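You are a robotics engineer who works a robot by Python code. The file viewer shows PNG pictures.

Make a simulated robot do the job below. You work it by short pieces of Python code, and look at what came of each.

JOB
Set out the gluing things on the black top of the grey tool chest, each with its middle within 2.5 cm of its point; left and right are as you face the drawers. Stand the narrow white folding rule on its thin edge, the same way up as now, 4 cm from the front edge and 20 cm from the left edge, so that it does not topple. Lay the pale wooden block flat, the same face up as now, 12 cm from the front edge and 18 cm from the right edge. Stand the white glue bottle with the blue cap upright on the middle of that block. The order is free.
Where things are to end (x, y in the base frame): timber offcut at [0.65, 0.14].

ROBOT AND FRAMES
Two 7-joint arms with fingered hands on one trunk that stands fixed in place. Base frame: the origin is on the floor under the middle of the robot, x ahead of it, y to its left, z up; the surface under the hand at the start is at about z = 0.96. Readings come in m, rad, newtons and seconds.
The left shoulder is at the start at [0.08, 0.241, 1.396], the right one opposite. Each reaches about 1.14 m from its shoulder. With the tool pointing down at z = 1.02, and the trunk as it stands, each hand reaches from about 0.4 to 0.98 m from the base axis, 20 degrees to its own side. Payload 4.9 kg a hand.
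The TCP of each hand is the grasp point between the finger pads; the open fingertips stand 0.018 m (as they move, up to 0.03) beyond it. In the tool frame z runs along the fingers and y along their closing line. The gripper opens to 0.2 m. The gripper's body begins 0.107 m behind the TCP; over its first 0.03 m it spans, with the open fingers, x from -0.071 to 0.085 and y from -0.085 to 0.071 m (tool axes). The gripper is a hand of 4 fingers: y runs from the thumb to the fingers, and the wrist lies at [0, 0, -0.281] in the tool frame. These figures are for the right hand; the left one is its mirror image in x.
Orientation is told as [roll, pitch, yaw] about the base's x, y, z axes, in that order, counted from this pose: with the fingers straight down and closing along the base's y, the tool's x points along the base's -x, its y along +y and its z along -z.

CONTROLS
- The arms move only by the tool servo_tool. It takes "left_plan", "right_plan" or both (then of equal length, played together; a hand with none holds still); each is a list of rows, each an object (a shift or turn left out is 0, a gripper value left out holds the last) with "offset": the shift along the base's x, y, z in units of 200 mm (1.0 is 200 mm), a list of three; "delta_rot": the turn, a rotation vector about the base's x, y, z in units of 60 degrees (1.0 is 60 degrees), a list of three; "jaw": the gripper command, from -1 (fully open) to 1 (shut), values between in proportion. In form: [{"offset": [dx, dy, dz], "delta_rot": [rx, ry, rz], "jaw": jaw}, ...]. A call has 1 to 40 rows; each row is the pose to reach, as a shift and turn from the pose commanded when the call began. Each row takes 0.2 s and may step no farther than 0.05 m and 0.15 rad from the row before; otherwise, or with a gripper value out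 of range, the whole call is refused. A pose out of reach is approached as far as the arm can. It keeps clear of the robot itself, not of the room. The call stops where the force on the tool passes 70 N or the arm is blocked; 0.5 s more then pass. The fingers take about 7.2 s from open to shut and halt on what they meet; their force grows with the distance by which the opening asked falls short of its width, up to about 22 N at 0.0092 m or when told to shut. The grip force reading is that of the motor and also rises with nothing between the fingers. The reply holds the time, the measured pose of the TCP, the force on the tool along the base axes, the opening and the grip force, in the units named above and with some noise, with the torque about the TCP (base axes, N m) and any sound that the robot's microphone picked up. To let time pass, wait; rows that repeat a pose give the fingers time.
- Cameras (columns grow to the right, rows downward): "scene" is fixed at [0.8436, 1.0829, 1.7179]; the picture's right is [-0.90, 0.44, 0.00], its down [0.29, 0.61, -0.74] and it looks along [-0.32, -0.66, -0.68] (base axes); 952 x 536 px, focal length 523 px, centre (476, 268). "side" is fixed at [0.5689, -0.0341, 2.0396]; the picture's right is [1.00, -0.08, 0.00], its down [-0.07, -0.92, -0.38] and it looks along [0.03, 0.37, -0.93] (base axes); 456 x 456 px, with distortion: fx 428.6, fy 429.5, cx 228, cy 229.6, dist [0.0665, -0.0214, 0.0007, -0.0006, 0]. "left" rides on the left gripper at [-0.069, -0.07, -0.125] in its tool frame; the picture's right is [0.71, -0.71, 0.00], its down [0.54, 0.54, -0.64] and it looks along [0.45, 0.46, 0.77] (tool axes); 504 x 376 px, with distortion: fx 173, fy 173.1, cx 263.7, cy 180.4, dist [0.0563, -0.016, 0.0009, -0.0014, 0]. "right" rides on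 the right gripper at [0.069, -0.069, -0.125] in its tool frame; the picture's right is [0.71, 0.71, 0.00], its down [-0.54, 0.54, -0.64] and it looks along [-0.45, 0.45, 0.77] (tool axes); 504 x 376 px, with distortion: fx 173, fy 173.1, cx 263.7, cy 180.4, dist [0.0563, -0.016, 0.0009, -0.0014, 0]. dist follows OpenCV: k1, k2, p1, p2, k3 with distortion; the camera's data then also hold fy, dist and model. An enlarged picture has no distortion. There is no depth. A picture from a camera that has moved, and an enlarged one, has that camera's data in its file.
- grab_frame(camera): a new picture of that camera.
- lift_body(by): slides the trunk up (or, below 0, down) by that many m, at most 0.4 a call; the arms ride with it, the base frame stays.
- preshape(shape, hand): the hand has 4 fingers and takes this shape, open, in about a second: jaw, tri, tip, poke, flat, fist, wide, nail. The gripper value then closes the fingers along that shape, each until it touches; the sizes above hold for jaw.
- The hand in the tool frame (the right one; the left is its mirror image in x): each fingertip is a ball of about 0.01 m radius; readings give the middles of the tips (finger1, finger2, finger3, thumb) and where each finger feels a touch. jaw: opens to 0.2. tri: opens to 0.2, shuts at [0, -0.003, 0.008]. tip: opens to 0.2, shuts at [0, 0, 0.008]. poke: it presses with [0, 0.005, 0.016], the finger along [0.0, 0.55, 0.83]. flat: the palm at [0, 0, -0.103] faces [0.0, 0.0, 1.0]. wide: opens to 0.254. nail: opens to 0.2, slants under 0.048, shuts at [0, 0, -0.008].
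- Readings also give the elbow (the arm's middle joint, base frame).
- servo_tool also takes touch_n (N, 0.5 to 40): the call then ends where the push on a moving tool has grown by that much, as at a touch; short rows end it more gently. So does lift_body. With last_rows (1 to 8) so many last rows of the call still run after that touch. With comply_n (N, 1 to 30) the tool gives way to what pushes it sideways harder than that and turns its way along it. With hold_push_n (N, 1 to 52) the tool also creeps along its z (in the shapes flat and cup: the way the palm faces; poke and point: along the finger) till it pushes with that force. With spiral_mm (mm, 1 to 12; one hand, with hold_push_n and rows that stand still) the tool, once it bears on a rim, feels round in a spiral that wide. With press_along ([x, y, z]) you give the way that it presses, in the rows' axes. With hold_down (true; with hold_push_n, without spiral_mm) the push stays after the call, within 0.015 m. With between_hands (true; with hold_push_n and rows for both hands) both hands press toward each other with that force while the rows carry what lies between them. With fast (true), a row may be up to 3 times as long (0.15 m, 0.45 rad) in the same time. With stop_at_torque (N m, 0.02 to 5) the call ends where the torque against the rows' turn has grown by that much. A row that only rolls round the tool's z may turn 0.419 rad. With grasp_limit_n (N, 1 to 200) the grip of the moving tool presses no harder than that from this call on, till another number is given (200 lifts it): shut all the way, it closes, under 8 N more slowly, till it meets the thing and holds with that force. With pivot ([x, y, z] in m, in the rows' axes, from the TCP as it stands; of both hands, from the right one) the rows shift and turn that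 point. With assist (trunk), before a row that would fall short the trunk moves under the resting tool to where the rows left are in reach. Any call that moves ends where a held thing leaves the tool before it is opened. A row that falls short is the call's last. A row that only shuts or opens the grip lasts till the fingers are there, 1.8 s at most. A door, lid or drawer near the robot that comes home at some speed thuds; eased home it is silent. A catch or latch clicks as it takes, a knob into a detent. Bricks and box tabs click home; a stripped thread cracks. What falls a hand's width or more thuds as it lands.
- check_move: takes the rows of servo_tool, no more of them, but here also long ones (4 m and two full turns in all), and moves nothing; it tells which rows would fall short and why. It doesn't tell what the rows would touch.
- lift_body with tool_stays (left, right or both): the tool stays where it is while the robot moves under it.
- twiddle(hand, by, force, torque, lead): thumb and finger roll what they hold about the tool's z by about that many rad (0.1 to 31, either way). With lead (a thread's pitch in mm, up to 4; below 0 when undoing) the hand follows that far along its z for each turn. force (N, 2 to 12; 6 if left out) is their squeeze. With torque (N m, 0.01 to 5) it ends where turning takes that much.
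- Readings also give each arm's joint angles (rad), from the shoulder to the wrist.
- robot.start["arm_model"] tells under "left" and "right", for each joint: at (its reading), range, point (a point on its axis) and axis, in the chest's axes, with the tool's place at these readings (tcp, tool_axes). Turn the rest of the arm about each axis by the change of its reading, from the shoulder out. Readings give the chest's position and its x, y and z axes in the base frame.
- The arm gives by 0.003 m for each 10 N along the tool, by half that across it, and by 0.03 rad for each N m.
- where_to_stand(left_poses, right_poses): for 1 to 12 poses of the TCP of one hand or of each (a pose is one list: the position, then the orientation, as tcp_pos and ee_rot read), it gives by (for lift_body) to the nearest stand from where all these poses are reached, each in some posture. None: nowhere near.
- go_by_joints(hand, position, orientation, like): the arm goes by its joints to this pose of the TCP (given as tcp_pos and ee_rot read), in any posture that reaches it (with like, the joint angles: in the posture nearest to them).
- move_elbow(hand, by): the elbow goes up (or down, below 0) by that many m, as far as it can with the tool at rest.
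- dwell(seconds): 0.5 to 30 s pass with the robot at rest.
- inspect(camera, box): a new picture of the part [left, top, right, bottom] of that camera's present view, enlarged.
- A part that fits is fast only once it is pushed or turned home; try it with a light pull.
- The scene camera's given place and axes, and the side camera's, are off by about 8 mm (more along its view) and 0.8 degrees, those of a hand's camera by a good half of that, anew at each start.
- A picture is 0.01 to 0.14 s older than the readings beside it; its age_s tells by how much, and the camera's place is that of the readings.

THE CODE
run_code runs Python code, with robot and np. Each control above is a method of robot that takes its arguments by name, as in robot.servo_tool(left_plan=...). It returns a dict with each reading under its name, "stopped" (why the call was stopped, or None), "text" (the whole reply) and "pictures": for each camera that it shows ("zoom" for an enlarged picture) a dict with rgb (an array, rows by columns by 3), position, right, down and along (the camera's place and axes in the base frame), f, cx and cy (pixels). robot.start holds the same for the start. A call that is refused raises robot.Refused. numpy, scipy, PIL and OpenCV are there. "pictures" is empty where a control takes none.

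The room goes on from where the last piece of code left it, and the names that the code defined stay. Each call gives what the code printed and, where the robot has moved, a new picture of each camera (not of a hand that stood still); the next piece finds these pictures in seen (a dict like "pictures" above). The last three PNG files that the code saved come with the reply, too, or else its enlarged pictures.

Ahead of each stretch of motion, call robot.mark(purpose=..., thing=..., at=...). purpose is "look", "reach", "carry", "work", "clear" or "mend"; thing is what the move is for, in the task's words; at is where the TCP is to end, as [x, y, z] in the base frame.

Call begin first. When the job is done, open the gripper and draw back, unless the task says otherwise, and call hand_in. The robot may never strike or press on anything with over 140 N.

Request:
begin()

```text
The code runs in /workdir/runs/start0.
time: 0.0
left_tcp_pos: [0.3008, 0.6989, 1.3008]
left_ee_rot: [-0.002, 0.002, -0.001]
left_ft_force: [0.7, -0.1, 0.5]
left_torque: [-0.02, 0.03, 0.0]
left_finger_gap: 0.1999
left_grasp_force: 0.1
left_shape: jaw
left_fingertips: [[-0.1093, 0.0007, 0.008], [0.0004, 0.1097, 0.0084], [0.1101, 0.0005, 0.0074], [-0.0002, -0.1097, 0.0083]]
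left_joint angles: [0.14, 1.847, 1.326, 1.99, -1.92, -1.676, -0.611]
left_elbow: [0.4957, 0.3366, 1.528]
right_tcp_pos: [0.6781, -0.0381, 1.2967]
right_ee_rot: [0.001, -0.001, -0.001]
right_ft_force: [-0.1, 0.4, 0.3]
right_torque: [-0.03, 0.02, 0.01]
right_finger_gap: 0.1998
right_grasp_force: 0.1
right_shape: jaw
right_fingertips: [[0.1097, 0.0001, 0.0077], [-0.0001, 0.1092, 0.0082], [-0.109, 0.0003, 0.0079], [-0.0002, -0.1103, 0.0087]]
right_joint angles: [0.41, 1.587, -1.173, 1.632, 1.609, -1.965, -0.339]
right_elbow: [0.5056, -0.3849, 1.4187]
trunk travel left (down, up): [-0.414, 0.426]
chest position: [0.0078, 0.0014, 1.3957]
chest axes: [[1.0, 0.0, -0.0048], [0.0, 1.0, -0.0013], [0.0048, 0.0013, 1.0]]
at 0 s; pictures: scene, right, left, side
```

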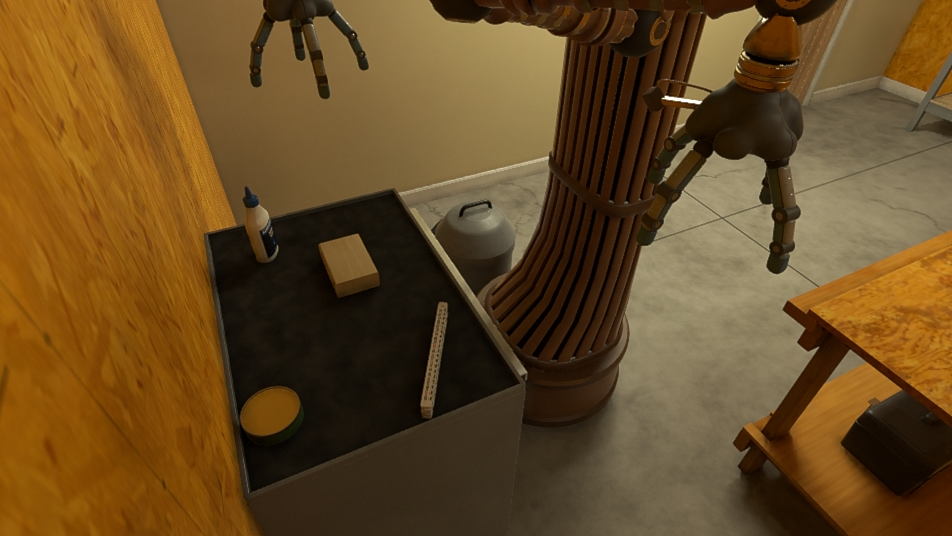

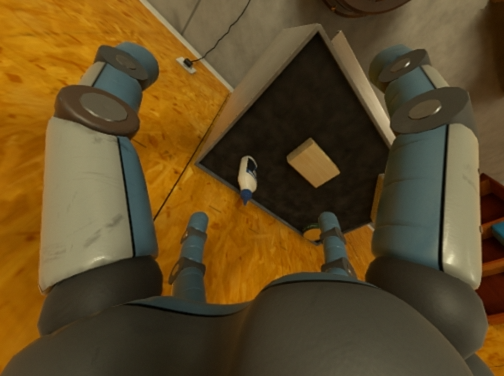

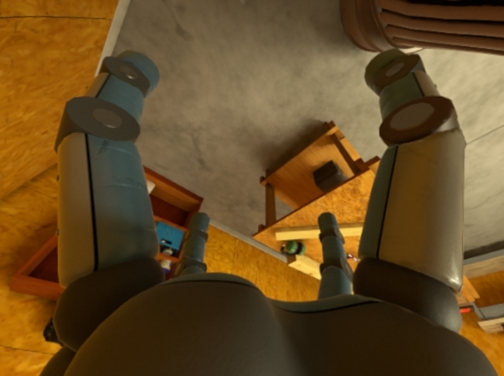

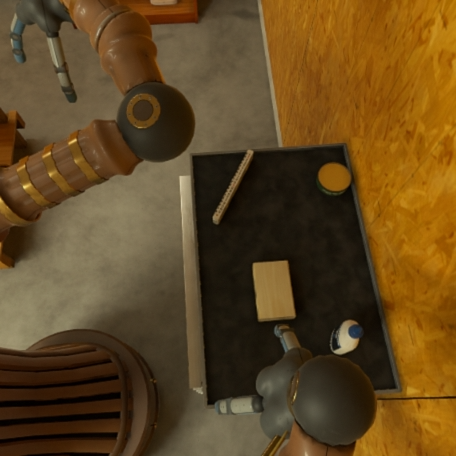

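```python
import json, cv2
from PIL import Image
S=robot.start
print(S.keys())
for k,v in S['pictures'].items():
    print(k,{a:(b if a!='rgb' else b.shape) for a,b in v.items()})
print(S['arm_model'])
Z={}
def insp(name,cam,box):
    r=robot.inspect(camera=cam,box=box)
    p=r['pictures']['zoom']; Z[name]=p
    Image.fromarray(p['rgb']).save(name+'.png')
    print(name,{a:(b if a!='rgb' else b.shape) for a,b in p.items()})
    return p
insp('sc_top','scene',[180,160,560,520])
insp('si_top','side',[150,130,430,420])
```

```text
dict_keys(['stopped', 'text', 'time', 'left_tcp_pos', 'left_ee_rot', 'left_ft_force', 'left_torque', 'left_finger_gap', 'left_grasp_force', 'left_shape', 'left_fingertips', 'left_joint angles', 'left_elbow', 'right_tcp_pos', 'right_ee_rot', 'right_ft_force', 'right_torque', 'right_finger_gap', 'right_grasp_force', 'right_shape', 'right_fingertips', 'right_joint angles', 'right_elbow', 'trunk travel left (down, up)', 'chest position', 'chest axes', 'pictures', 'arm_model'])
scene {'position': array([0.8436, 1.0829, 1.7179]), 'right': array([-0.8996,  0.4368,  0.    ]), 'down': array([ 0.295 ,  0.6077, -0.7373]), 'along': array([-0.322 , -0.6633, -0.6755]), 'f': 522.7, 'cx': 476.0, 'cy': 268.0, 'age_s': 0.11, 'rgb': (536, 952, 3)}
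right {'position': array([ 0.609 , -0.1076,  1.4214]), 'right': array([-0.7063,  0.7079, -0.0008]), 'down': array([0.5414, 0.5409, 0.6437]), 'along': array([ 0.456 ,  0.4543, -0.7652]), 'f': 173.0, 'cx': 263.7, 'cy': 180.4, 'fy': 173.1, 'dist': array([ 0.0563, -0.016 ,  0.0009, -0.0014,  0.    ]), 'model': 'radial', 'age_s': 0.107, 'rgb': (376, 504, 3)}
left {'position': array([0.3722, 0.6297, 1.4255]), 'right': array([-0.7063, -0.7079,  0.0014]), 'down': array([-0.5409,  0.541 ,  0.6441]), 'along': array([-0.4567,  0.4541, -0.765 ]), 'f': 173.0, 'cx': 263.7, 'cy': 180.4, 'fy': 173.1, 'dist': array([ 0.0563, -0.016 ,  0.0009, -0.0014,  0.    ]), 'model': 'radial', 'age_s': 0.093, 'rgb': (376, 504, 3)}
side {'position': array([ 0.5689, -0.0341,  2.0396]), 'right': array([ 0.9969, -0.079 ,  0.    ]), 'down': array([-0.0732, -0.9237, -0.376 ]), 'along': array([ 0.0297,  0.3748, -0.9266]), 'f': 428.6, 'cx': 228.0, 'cy': 229.6, 'fy': 429.5, 'dist': array([ 0.0665, -0.0214,  0.0007, -0.0006,  0.    ]), 'model': 'radial', 'age_s': 0.103, 'rgb': (456, 456, 3)}
{'left': {'at': [0.13963, 1.84638, 1.32628, 1.99037, -1.92004, -1.67482, -0.61121], 'range': [[-1.8675, 1.8675], [-1.15192, 2.16421], [-2.56563, 2.56563], [0.03491, 2.56563], [-2.86234, 2.86234], [-2.00713, 2.00713], [-3.00197, 3.00197]], 'point': [[0.0727, 0.239, 0.1111], [0.0733, 0.2392, 0.0008], [0.2009, 0.2571, 0.038], [0.4905, 0.3383, 0.1343], [0.4475, 0.467, 0.1619], [0.2871, 0.6956, 0.19], [0.2877, 0.6957, 0.1201]], 'axis': [[-0.0048, -0.0013, 1.0], [0.1392, -0.9903, -0.0006], [-0.9516, -0.1336, -0.2768], [-0.2322, -0.2777, 0.9322], [0.5716, -0.8144, -0.1002], [0.8189, 0.5739, 0.008], [-0.0086, -0.0016, 1.0]], 'slides': [False, False, False, False, False, False, False], 'tcp': [0.2895, 0.696, -0.0907], 'tool_axes':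 [[-1.0, 0.0, -0.0086], [0.0, 1.0, 0.0016], [0.0086, 0.0016, -1.0]]}, 'right': {'at': [0.4098, 1.5872, -1.17234, 1.63118, 1.60937, -1.96524, -0.33824], 'range': [[-1.8675, 1.8675], [-1.15192, 2.16421], [-2.56563, 2.56563], [0.03491, 2.56563], [-2.86234, 2.86234], [-2.00713, 2.00713], [-3.00197, 3.00197]], 'point': [[0.0727, -0.2428, 0.1105], [0.0733, -0.2427, 0.0002], [0.1963, -0.2962, 0.0029], [0.4982, -0.3858, 0.0255], [0.5771, -0.2852, 0.0787], [0.6623, -0.041, 0.1878], [0.663, -0.0409, 0.1178]], 'axis': [[0.0048, 0.0013, -1.0], [-0.3984, -0.9172, -0.0031], [0.917, -0.3984, 0.0204], [-0.1729, -0.3509, 0.9203], [0.3036, 0.8699, 0.3888], [0.943, -0.3328, 0.0084], [0.0095, 0.0017, -1.0]], 'slides': [False, False, False, False, False, False, False], 'tcp': [0.665, -0.0406, -0.0929], 'tool_axes': [[-1.0, 0.0011, -0.0095], [0.0011, 1.0, 0.0018], [0.0095, 0.0017, -1.0]]}}
sc_top {'position': array([0.8436, 1.0829, 1.7179]), 'right': array([-0.8996,  0.4368,  0.    ]), 'down': array([ 0.295 ,  0.6077, -0.7373]), 'along': array([-0.322 , -0.6633, -0.6755]), 'f': 778.3, 'cx': 633.8, 'cy': 160.8, 'age_s': 0.11, 'rgb': (536, 952, 3)}
si_top {'position': array([ 0.5689, -0.0341,  2.0396]), 'right': array([ 0.9969, -0.079 ,  0.    ]), 'down': array([-0.0732, -0.9237, -0.376 ]), 'along': array([ 0.0297,  0.3748, -0.9266]), 'f': 682.5, 'cx': 131.1, 'cy': 157.5, 'age_s': 0.103, 'rgb': (456, 456, 3)}
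at 0 s; pictures: sc_top.png, si_top.png
```

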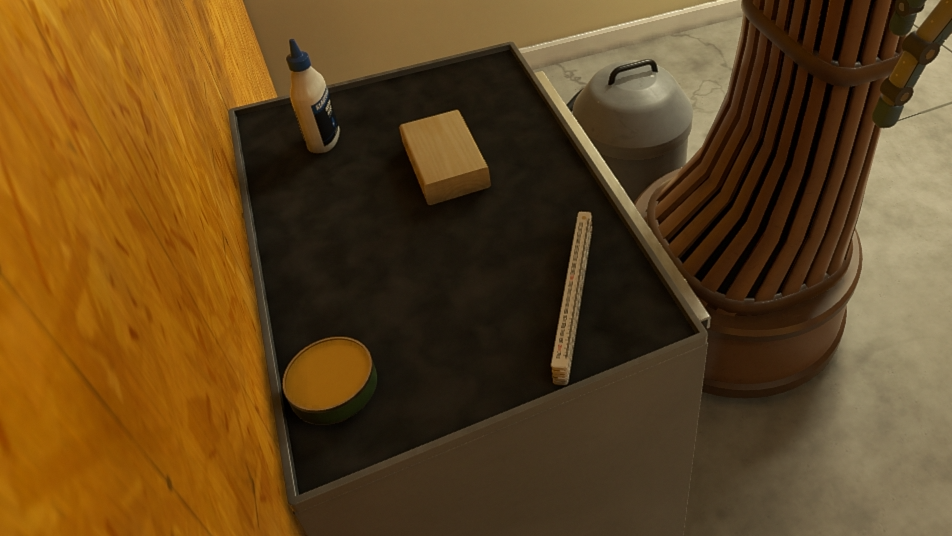

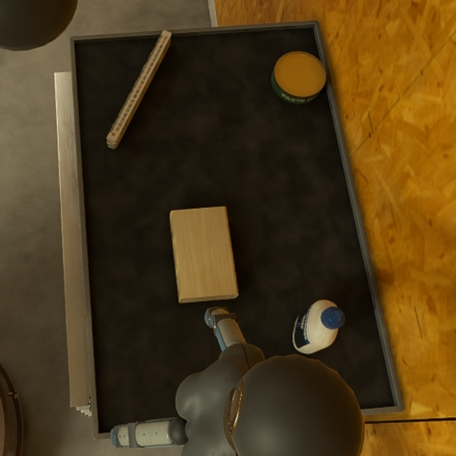

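```python
insp('sc_rule','scene',[380,290,500,430])
insp('sc_block','scene',[300,220,400,310])
insp('sc_bottle','scene',[220,175,310,275])
```

```text
sc_rule {'position': array([0.8436, 1.0829, 1.7179]), 'right': array([-0.8996,  0.4368,  0.    ]), 'down': array([ 0.295 ,  0.6077, -0.7373]), 'along': array([-0.322 , -0.6633, -0.6755]), 'f': 2001.3, 'cx': 613.8, 'cy': -84.2, 'age_s': 0.11, 'rgb': (536, 952, 3)}
sc_block {'position': array([0.8436, 1.0829, 1.7179]), 'right': array([-0.8996,  0.4368,  0.    ]), 'down': array([ 0.295 ,  0.6077, -0.7373]), 'along': array([-0.322 , -0.6633, -0.6755]), 'f': 3113.1, 'cx': 1226.4, 'cy': 285.9, 'age_s': 0.11, 'rgb': (536, 952, 3)}
sc_bottle {'position': array([0.8436, 1.0829, 1.7179]), 'right': array([-0.8996,  0.4368,  0.    ]), 'down': array([ 0.295 ,  0.6077, -0.7373]), 'along': array([-0.322 , -0.6633, -0.6755]), 'f': 2801.8, 'cx': 1607.0, 'cy': 498.5, 'age_s': 0.11, 'rgb': (536, 952, 3)}
at 0 s; pictures: sc_rule.png, sc_block.png, sc_bottle.png
```

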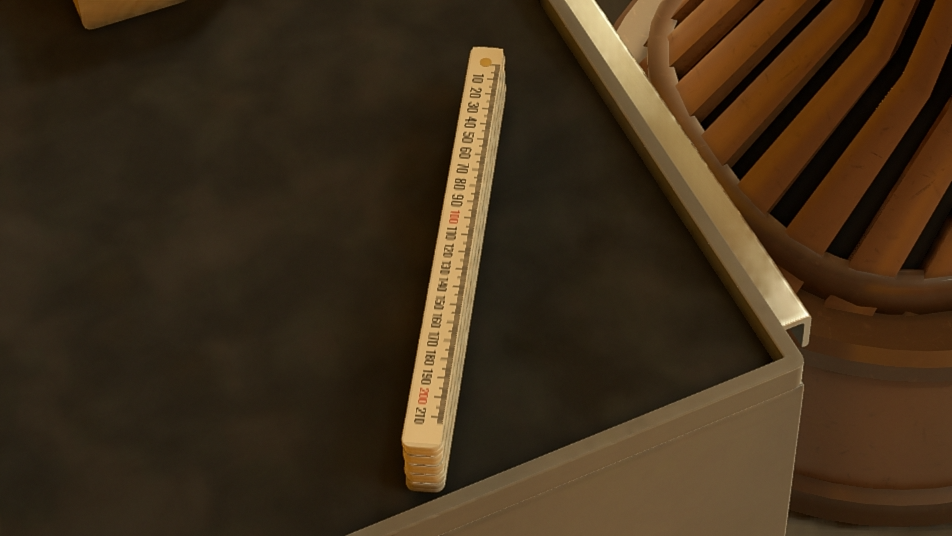

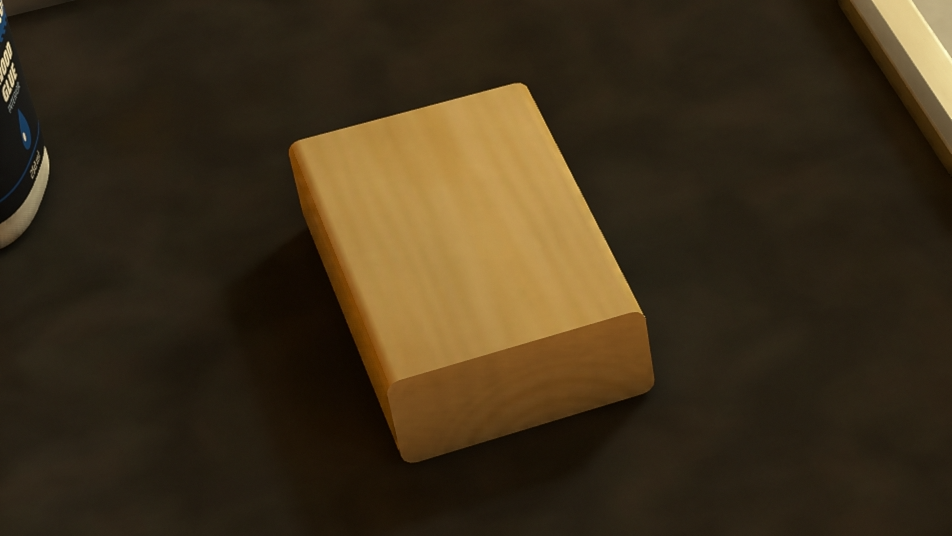

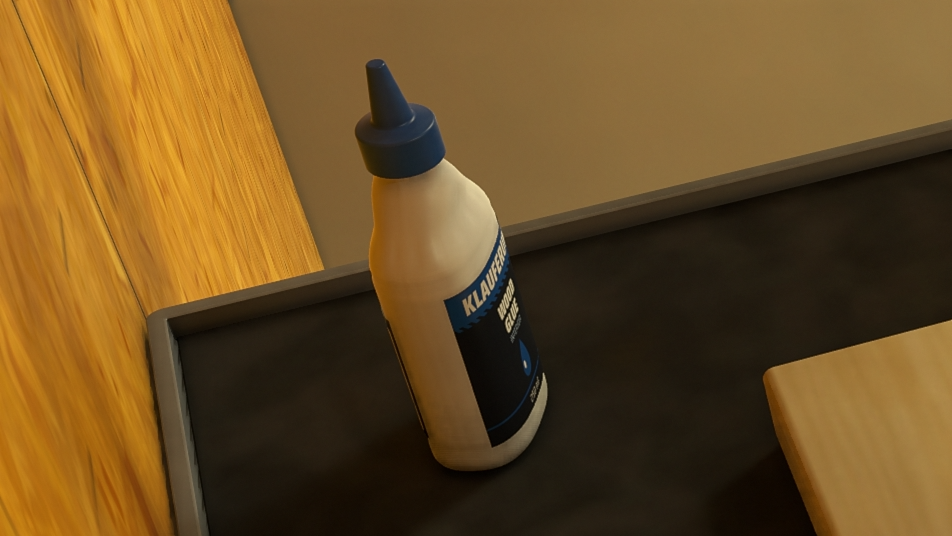

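```python
insp('si_rule','side',[190,140,280,230])
insp('si_block','side',[235,250,315,330])
insp('si_bottle','side',[308,298,384,374])
```

```text
si_rule {'position': array([ 0.5689, -0.0341,  2.0396]), 'right': array([ 0.9969, -0.079 ,  0.    ]), 'down': array([-0.0732, -0.9237, -0.376 ]), 'along': array([ 0.0297,  0.3748, -0.9266]), 'f': 2172.5, 'cx': 192.4, 'cy': 452.9, 'age_s': 0.103, 'rgb': (456, 456, 3)}
si_block {'position': array([ 0.5689, -0.0341,  2.0396]), 'right': array([ 0.9969, -0.079 ,  0.    ]), 'down': array([-0.0732, -0.9237, -0.376 ]), 'along': array([ 0.0297,  0.3748, -0.9266]), 'f': 2450.0, 'cx': -40.2, 'cy': -115.5, 'age_s': 0.103, 'rgb': (456, 456, 3)}
si_bottle {'position': array([ 0.5689, -0.0341,  2.0396]), 'right': array([ 0.9969, -0.079 ,  0.    ]), 'down': array([-0.0732, -0.9237, -0.376 ]), 'along': array([ 0.0297,  0.3748, -0.9266]), 'f': 2595.0, 'cx': -480.2, 'cy': -408.9, 'age_s': 0.103, 'rgb': (456, 456, 3)}
at 0 s; pictures: si_rule.png, si_block.png, si_bottle.png
```

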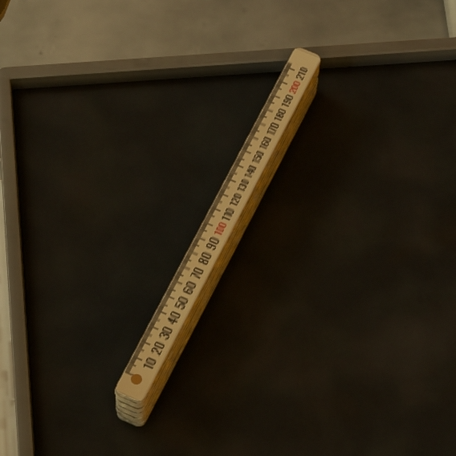

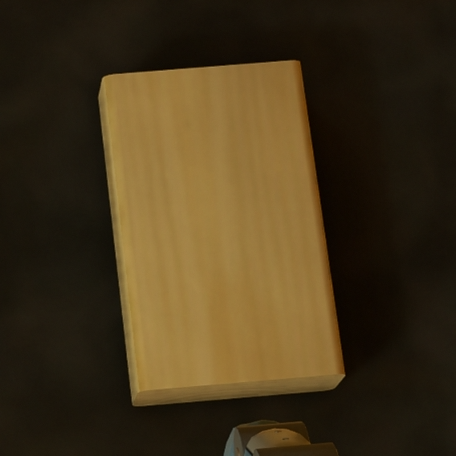

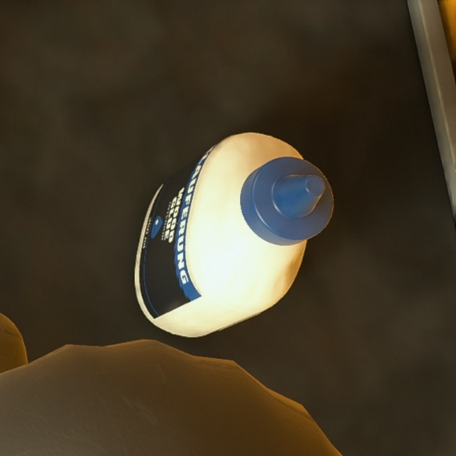

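```python
a=insp('sc_FL','scene',[485,355,545,405])
b=insp('sc_FR','scene',[365,165,425,215])
c=insp('sc_BL','scene',[220,470,280,520])
d=insp('sc_BR','scene',[178,210,238,260])
im=np.vstack([np.hstack([a['rgb'],b['rgb']]),np.hstack([c['rgb'],d['rgb']])])
a=insp('si_FL','side',[170,135,215,180])
b=insp('si_FR','side',[185,380,230,425])
c=insp('si_BL','side',[322,122,367,167])
d=insp('si_BR','side',[375,368,420,413])
im2=np.vstack([np.hstack([a['rgb'],b['rgb']]),np.hstack([c['rgb'],d['rgb']])])
a=insp('r_top','right',[185,10,405,250])
Image.fromarray(im).save('m1.png');Image.fromarray(im2).save('m2.png');Image.fromarray(a['rgb']).resize((1008,752)).save('m3.png')
```

```text
sc_FL {'position': array([0.8436, 1.0829, 1.7179]), 'right': array([-0.8996,  0.4368,  0.    ]), 'down': array([ 0.295 ,  0.6077, -0.7373]), 'along': array([-0.322 , -0.6633, -0.6755]), 'f': 5603.5, 'cx': 57.9, 'cy': -932.6, 'age_s': 0.11, 'rgb': (536, 952, 3)}
sc_FR {'position': array([0.8436, 1.0829, 1.7179]), 'right': array([-0.8996,  0.4368,  0.    ]), 'down': array([ 0.295 ,  0.6077, -0.7373]), 'along': array([-0.322 , -0.6633, -0.6755]), 'f': 5603.5, 'cx': 1344.3, 'cy': 1104.2, 'age_s': 0.11, 'rgb': (536, 952, 3)}
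sc_BL {'position': array([0.8436, 1.0829, 1.7179]), 'right': array([-0.8996,  0.4368,  0.    ]), 'down': array([ 0.295 ,  0.6077, -0.7373]), 'along': array([-0.322 , -0.6633, -0.6755]), 'f': 5603.5, 'cx': 2898.7, 'cy': -2165.4, 'age_s': 0.11, 'rgb': (536, 952, 3)}
sc_BR {'position': array([0.8436, 1.0829, 1.7179]), 'right': array([-0.8996,  0.4368,  0.    ]), 'down': array([ 0.295 ,  0.6077, -0.7373]), 'along': array([-0.322 , -0.6633, -0.6755]), 'f': 5603.5, 'cx': 3349.0, 'cy': 621.8, 'age_s': 0.11, 'rgb': (536, 952, 3)}
si_FL {'position': array([ 0.5689, -0.0341,  2.0396]), 'right': array([ 0.9969, -0.079 ,  0.    ]), 'down': array([-0.0732, -0.9237, -0.376 ]), 'along': array([ 0.0297,  0.3748, -0.9266]), 'f': 4352.6, 'cx': 587.7, 'cy': 957.2, 'age_s': 0.103, 'rgb': (456, 456, 3)}
si_FR {'position': array([ 0.5689, -0.0341,  2.0396]), 'right': array([ 0.9969, -0.079 ,  0.    ]), 'down': array([-0.0732, -0.9237, -0.376 ]), 'along': array([ 0.0297,  0.3748, -0.9266]), 'f': 4383.8, 'cx': 435.5, 'cy': -1516.7, 'age_s': 0.103, 'rgb': (456, 456, 3)}
si_BL {'position': array([ 0.5689, -0.0341,  2.0396]), 'right': array([ 0.9969, -0.079 ,  0.    ]), 'down': array([-0.0732, -0.9237, -0.376 ]), 'along': array([ 0.0297,  0.3748, -0.9266]), 'f': 4368.1, 'cx': -951.8, 'cy': 1088.0, 'age_s': 0.103, 'rgb': (456, 456, 3)}
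si_BR {'position': array([ 0.5689, -0.0341,  2.0396]), 'right': array([ 0.9969, -0.079 ,  0.    ]), 'down': array([-0.0732, -0.9237, -0.376 ]), 'along': array([ 0.0297,  0.3748, -0.9266]), 'f': 4415.3, 'cx': -1488.7, 'cy': -1396.8, 'age_s': 0.103, 'rgb': (456, 456, 3)}
r_top {'position': array([ 0.609 , -0.1076,  1.4214]), 'right': array([-0.7063,  0.7079, -0.0008]), 'down': array([0.5414, 0.5409, 0.6437]), 'along': array([ 0.456 ,  0.4543, -0.7652]), 'f': 279.2, 'cx': 203.5, 'cy': 265.3, 'age_s': 0.107, 'rgb': (376, 504, 3)}
at 0 s; pictures: m1.png, m2.png, m3.png
```

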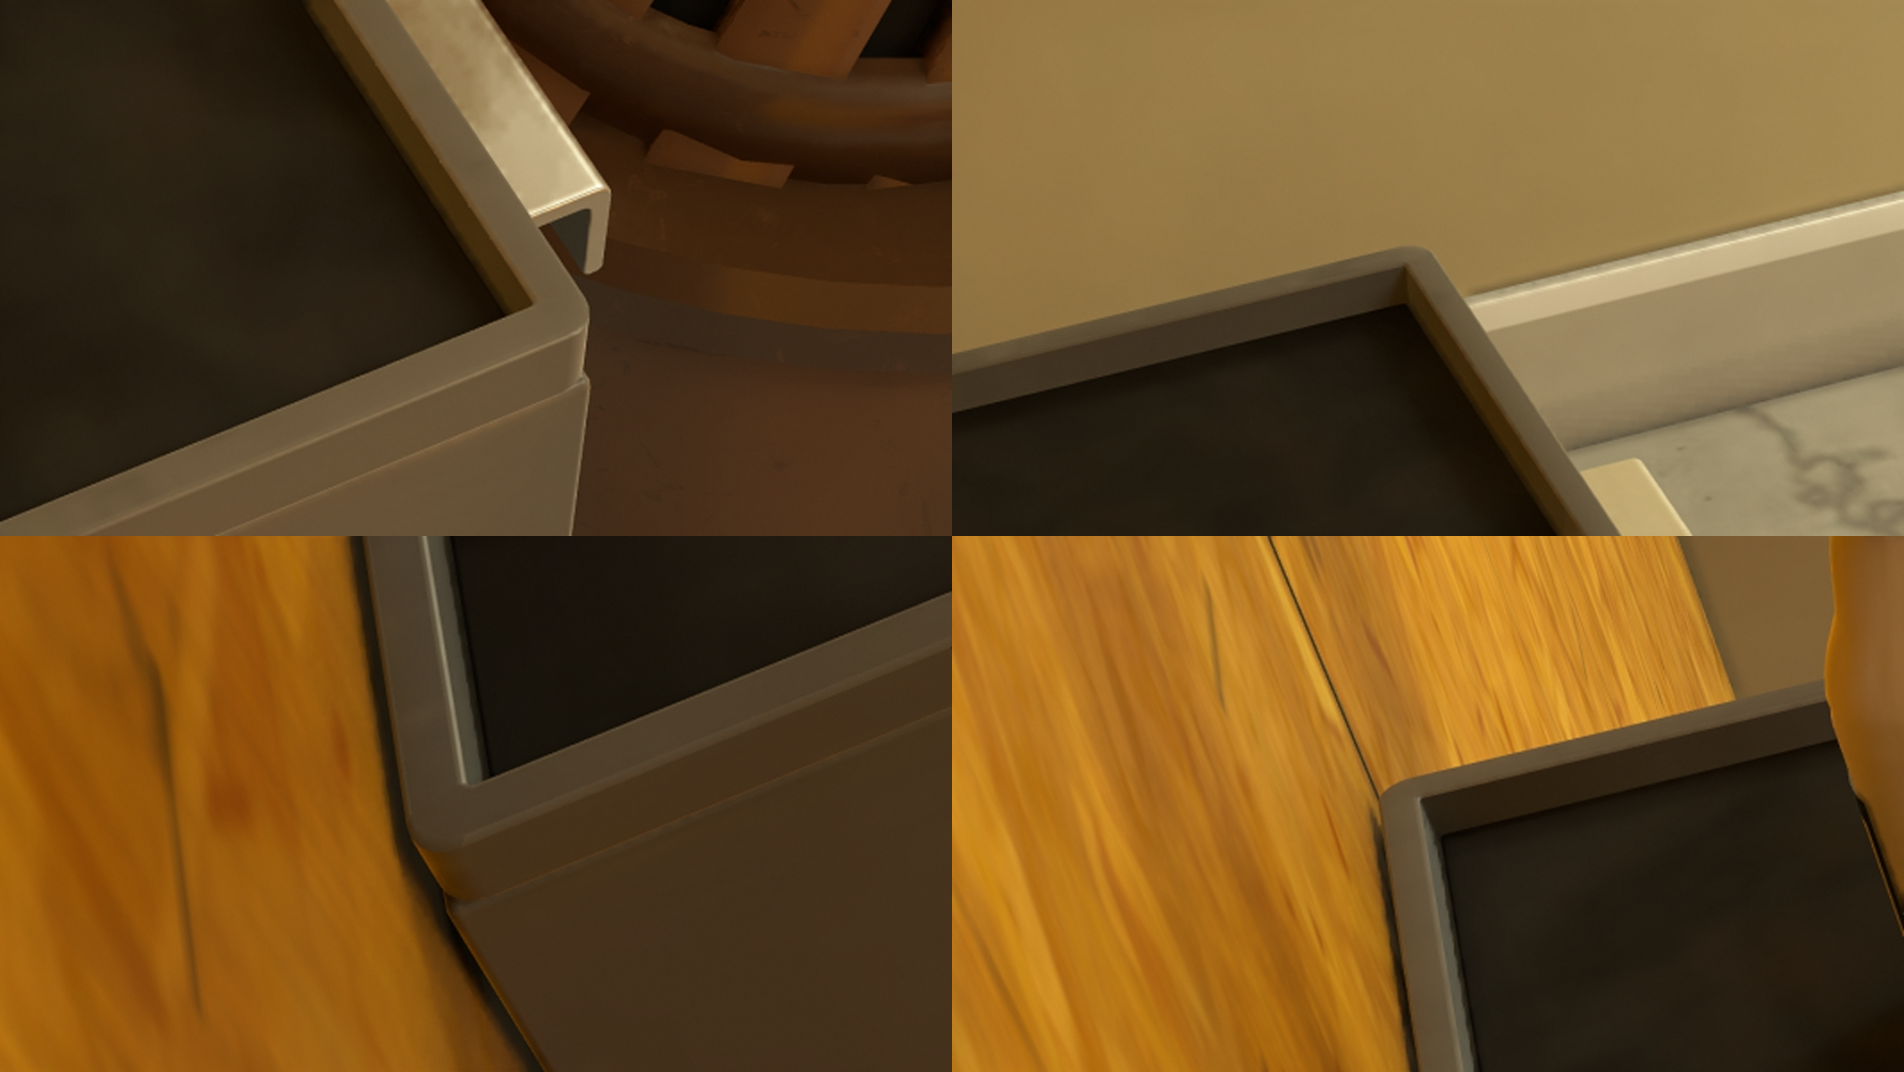

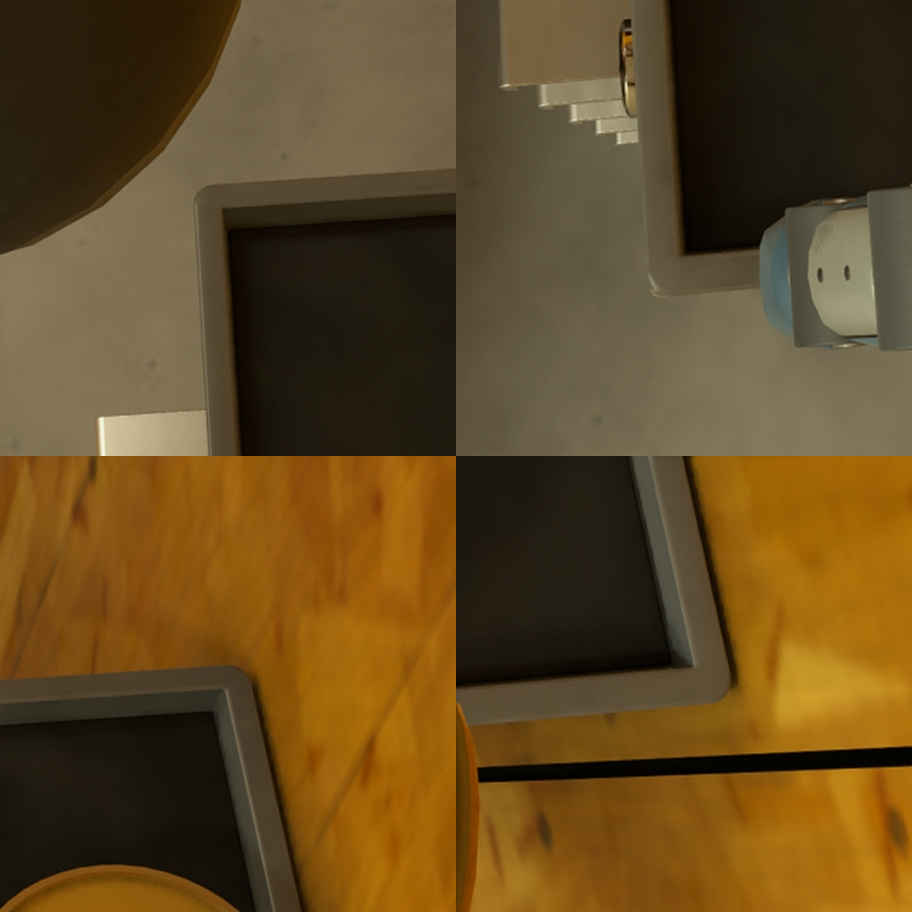

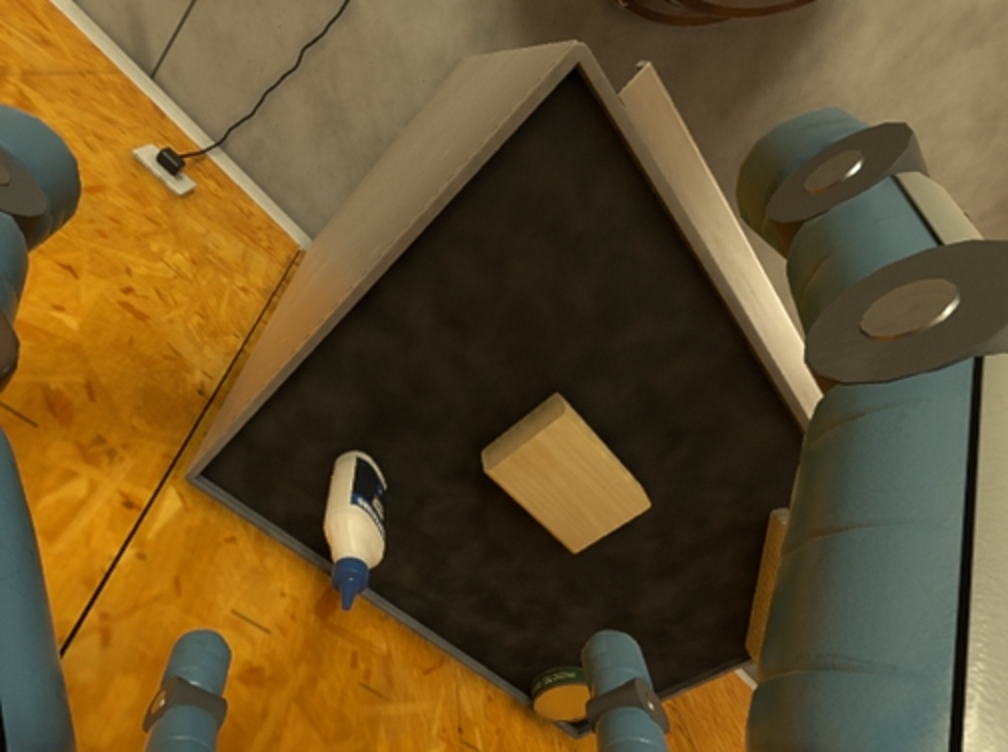

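```python
from scipy.spatial.transform import Rotation as Rot
from scipy.optimize import least_squares
def camR(p): 
    R=np.array([p['right'],p['down'],p['along']]).T
    u,s,vt=np.linalg.svd(R); return u@vt
def ray(p,uv,dR=None):
    if 'dist' in p and p.get('dist') is not None:
        K=np.array([[p['f'],0,p['cx']],[0,p['fy'],p['cy']],[0,0,1.]])
        x,y=cv2.undistortPoints(np.array([[uv]],float),K,np.array(p['dist'],float))[0,0]
    else: x,y=(uv[0]-p['cx'])/p['f'],(uv[1]-p['cy'])/p['f']
    d=camR(p)@np.array([x,y,1.]); 
    return d/np.linalg.norm(d)
def proj(p,X):
    q=camR(p).T@(np.array(X)-p['position']); x,y=q[0]/q[2],q[1]/q[2]
    if 'dist' in p:
        k1,k2,p1,p2,k3=p['dist']; r2=x*x+y*y; s=1+k1*r2+k2*r2*r2
        x,y=x*s+2*p1*x*y+p2*(r2+2*x*x), y*s+p1*(r2+2*y*y)+2*p2*x*y
        return np.array([p['f']*x+p['cx'],p['fy']*y+p['cy']])
    return np.array([p['f']*x+p['cx'],p['f']*y+p['cy']])
def tri(obs):
    A=np.zeros((3,3));b=np.zeros(3)
    for p,uv in obs:
        d=ray(p,uv);M=np.eye(3)-np.outer(d,d);A+=M;b+=M@p['position']
    X=np.linalg.solve(A,b)
    return X,[np.linalg.norm(np.cross(X-p['position'],ray(p,uv))) for p,uv in obs]
def onz(p,uv,z):
    d=ray(p,uv);return p['position']+d*(z-p['position'][2])/d[2]
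def corr(p,c):
    # c: 6-vector in camera axes: rot, trans
    R=camR(p);R2=R@Rot.from_rotvec(c[:3]).as_matrix()
    q=dict(p);q['position']=p['position']+R@c[3:];q['right'],q['down'],q['along']=R2.T
    return q
np.set_printoptions(precision=4,suppress=True,linewidth=150)
OBS={
'FL':[('sc_FL',(533,305)),('si_FL',(222,208))],
'FR':[('sc_FR',(454,265)),('si_FR',(224,255)),('r_top',(289.5,31))],
'BL':[('sc_BL',(465,249)),('si_BL',(227,232))],
'BR':[('sc_BR',(469,262)),('si_BR',(237,211)),('r_top',(99,238))],
'tip':[('sc_bottle',(375,63)),('si_bottle',(315,186)),('r_top',(173,303))],
'bBR':[('sc_block',(289,143)),('si_block',(344,373)),('r_top',(242,235.5))],
'bFR':[('sc_block',(525,81)),('si_block',(133,392))],
'bFL':[('sc_block',(645,311)),('si_block',(100,76)),('r_top',(325.5,253))],
'bBL':[('sc_block',(388,384)),('si_block',(300,59)),('r_top',(287.5,277.5))],
'r10a':[('sc_rule',(504,48)),('si_rule',(113,392))],
'r10b':[('sc_rule',(472,46)),('si_rule',(140,404))],
'r210a':[('sc_rule',(442,449)),('si_rule',(297,46))],
'r210b':[('sc_rule',(401,445)),('si_rule',(321,57))],
'rivet':[('sc_rule',(486,62)),('si_rule',(135.5,379))],
}
for k,o in OBS.items():
    X,e=tri([(Z[n],uv) for n,uv in o]);print(k,X,np.array(e))
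a=insp('r_block','right',[275,130,350,195]); b=insp('r_bottle','right',[215,148,285,212]); c=insp('r_FR','right',[295,10,345,50]); d=insp('r_BR','right',[175,145,225,185])
im=np.vstack([np.hstack([a['rgb'],b['rgb']]),np.hstack([c['rgb'],d['rgb']])])
Image.fromarray(im).save('m1.png')
```

```text
FL [0.5288 0.6389 0.9582] [0.0126 0.0126]
FR [ 0.5311 -0.0302  0.9532] [0.0104 0.0107 0.001 ]
BL [0.9778 0.6393 0.9658] [0.014 0.014]
BR [ 0.9798 -0.0295  0.9597] [0.0103 0.0118 0.0024]
tip [0.866  0.0881 1.1287] [0.0067 0.0107 0.0044]
bBR [0.7615 0.1503 0.9881] [0.0089 0.0128 0.004 ]
bFR [0.6699 0.1501 0.9859] [0.0121 0.0121]
bFL [0.6718 0.2929 0.9894] [0.0097 0.0139 0.0045]
bBL [0.7609 0.2931 0.9919] [0.0096 0.0129 0.0035]
r10a [0.5749 0.4279 0.9829] [0.0118 0.0118]
r10b [0.5888 0.4199 0.9831] [0.012 0.012]
r210a [0.6926 0.6327 0.9855] [0.0116 0.0116]
r210b [0.7065 0.624  0.9861] [0.0127 0.0127]
rivet [0.5873 0.434  0.9841] [0.0118 0.0118]
r_block {'position': array([ 0.609 , -0.1076,  1.4214]), 'right': array([-0.7063,  0.7079, -0.0008]), 'down': array([0.5414, 0.5409, 0.6437]), 'along': array([ 0.456 ,  0.4543, -0.7652]), 'f': 1005.9, 'cx': -29.0, 'cy': 291.8, 'age_s': 0.107, 'rgb': (376, 504, 3)}
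r_bottle {'position': array([ 0.609 , -0.1076,  1.4214]), 'right': array([-0.7063,  0.7079, -0.0008]), 'down': array([0.5414, 0.5409, 0.6437]), 'along': array([ 0.456 ,  0.4543, -0.7652]), 'f': 1020.4, 'cx': 332.0, 'cy': 190.6, 'age_s': 0.107, 'rgb': (376, 504, 3)}
r_FR {'position': array([ 0.609 , -0.1076,  1.4214]), 'right': array([-0.7063,  0.7079, -0.0008]), 'down': array([0.5414, 0.5409, 0.6437]), 'along': array([ 0.456 ,  0.4543, -0.7652]), 'f': 1718.5, 'cx': -292.1, 'cy': 1633.4, 'age_s': 0.107, 'rgb': (376, 504, 3)}
r_BR {'position': array([ 0.609 , -0.1076,  1.4214]), 'right': array([-0.7063,  0.7079, -0.0008]), 'down': array([0.5414, 0.5409, 0.6437]), 'along': array([ 0.456 ,  0.4543, -0.7652]), 'f': 1635.9, 'cx': 846.7, 'cy': 333.1, 'age_s': 0.107, 'rgb': (376, 504, 3)}
at 0 s; pictures: r_FR.png, r_BR.png, m1.png
```

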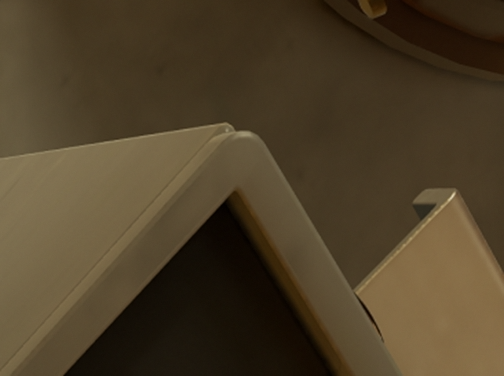

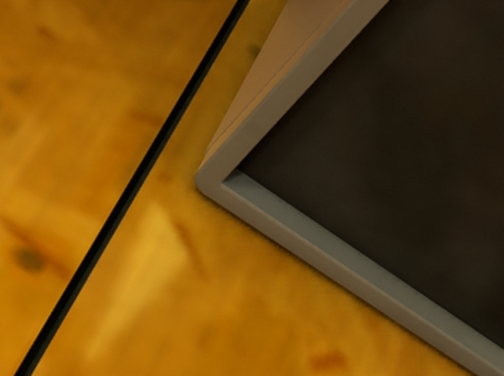

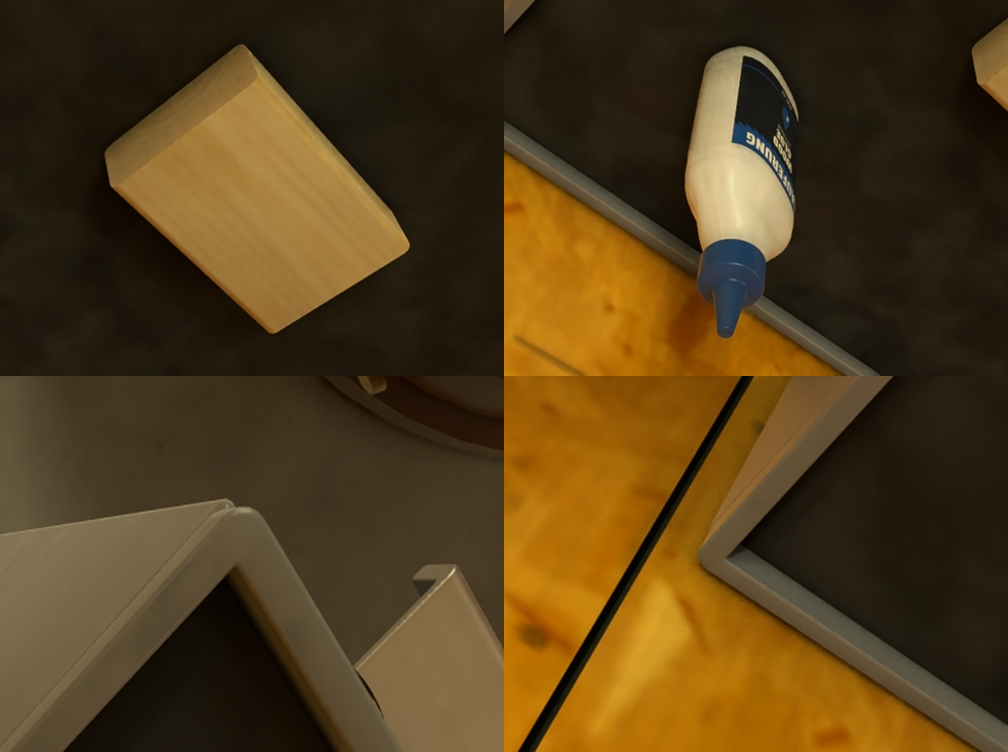

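```python
R0=np.array([[-1,0,0],[0,1,0],[0,0,-1.]]).T
def toolR(rpy): return Rot.from_euler('xyz',rpy).as_matrix()@R0
def tipsW(r,h): return np.array(r[h+'_tcp_pos'])+np.array(r[h+'_fingertips'])@toolR(r[h+'_ee_rot']).T
def inspq(name,cam,box):
    r=robot.inspect(camera=cam,box=[int(round(b)) for b in box]); p=r['pictures']['zoom']; Z[name]=p; return p
tiles=[]
for cam in ['scene','side']:
    for h in ['right','left']:
        for i,X in enumerate(tipsW(S,h)):
            P=S['pictures'][cam];uv=proj(P,X);print(cam,h,i,X,uv)
            H,W=P['rgb'].shape[:2]
            if 20<uv[0]<W-20 and 20<uv[1]<H-20:
                n=f'{cam}_{h}{i}'
                p=inspq(n,cam,[uv[0]-20,uv[1]-20,uv[0]+20,uv[1]+20])
                im=p['rgb'].copy();u=proj(p,X);rad=0.01*p['f']/np.dot(X-p['position'],p['along'])
                im=(255*(im/255.)**0.6).astype(np.uint8)
                cv2.circle(im,(int(u[0]),int(u[1])),int(rad),(255,0,0),1)
                if cam=='scene': im=im[40:496,248:704].copy()
                cv2.putText(im,n,(5,20),0,0.7,(255,255,255),2)
                print(n,u,rad)
                tiles.append(im)
while len(tiles)%4: tiles.append(np.zeros_like(tiles[0]))
rows=[np.hstack(tiles[i:i+4]) for i in range(0,len(tiles),4)]
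Image.fromarray(np.vstack(rows[:2])).save('m1.png');Image.fromarray(np.vstack(rows[2:])).save('m2.png')
```

```text
scene right 0 [ 0.5684 -0.0379  1.2889] [363.2724  60.2119]
scene_right0 [479.6032 270.7515] 62.43766094951796
scene right 1 [0.6783 0.0711 1.2886] [324.905   89.1384]
scene_right1 [474.6639 269.7787] 69.05454932031455
scene right 2 [ 0.7871 -0.0379  1.2889] [257.9098  78.3581]
scene_right2 [474.6993 272.719 ] 66.61968301861592
scene right 3 [ 0.6782 -0.1484  1.2879] [300.7977  51.8007]
scene_right3 [473.2156 265.2384] 60.35951613868326
scene left 0 [0.4101 0.6995 1.2926] [646.7362 231.705 ]
scene_left0 [472.537  264.0314] 102.82115948666761
scene left 1 [0.3005 0.8086 1.2922] [775.1038 257.4246]
scene_left1 [477.5169 273.6855] 108.69515248494645
scene left 2 [0.1907 0.6995 1.2936] [768.1822 189.5184]
scene_left2 [478.5642 261.5137] 93.24873133936559
scene left 3 [0.3009 0.5892 1.2927] [656.4834 170.9048]
scene_left3 [482.5537 266.6832] 88.72510255054995
side right 0 [ 0.5684 -0.0379  1.2889] [227.8371 408.46  ]
side_right0 [226.5425 233.7478] 71.01233520599654
side right 1 [0.6783 0.0711 1.2886] [286.7544 333.1838]
side_right1 [225.2192 230.5761] 66.34625300889198
side right 2 [ 0.7871 -0.0379  1.2889] [363.2046 397.5646]
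side_right2 [230.3054 223.3038] 70.64051102356224
side right 3 [ 0.6782 -0.1484  1.2879] [306.5833 483.7835]
side left 0 [0.4101 0.6995 1.2926] [130.4064  55.6069]
side_left0 [232.7009 223.1835] 51.22007144680557
side left 1 [0.3005 0.8086 1.2922] [81.9255 20.5394]
side_left1 [226.991  222.2398] 49.67293591003805
side left 2 [0.1907 0.6995 1.2936] [28.5792 60.0453]
side_left2 [223.1743 228.5927] 52.14439991603527
side left 3 [0.3009 0.5892 1.2927] [78.2556 99.155 ]
side_left3 [230.4956 229.8021] 53.932294067927735
at 0 s; pictures: m1.png, m2.png
```

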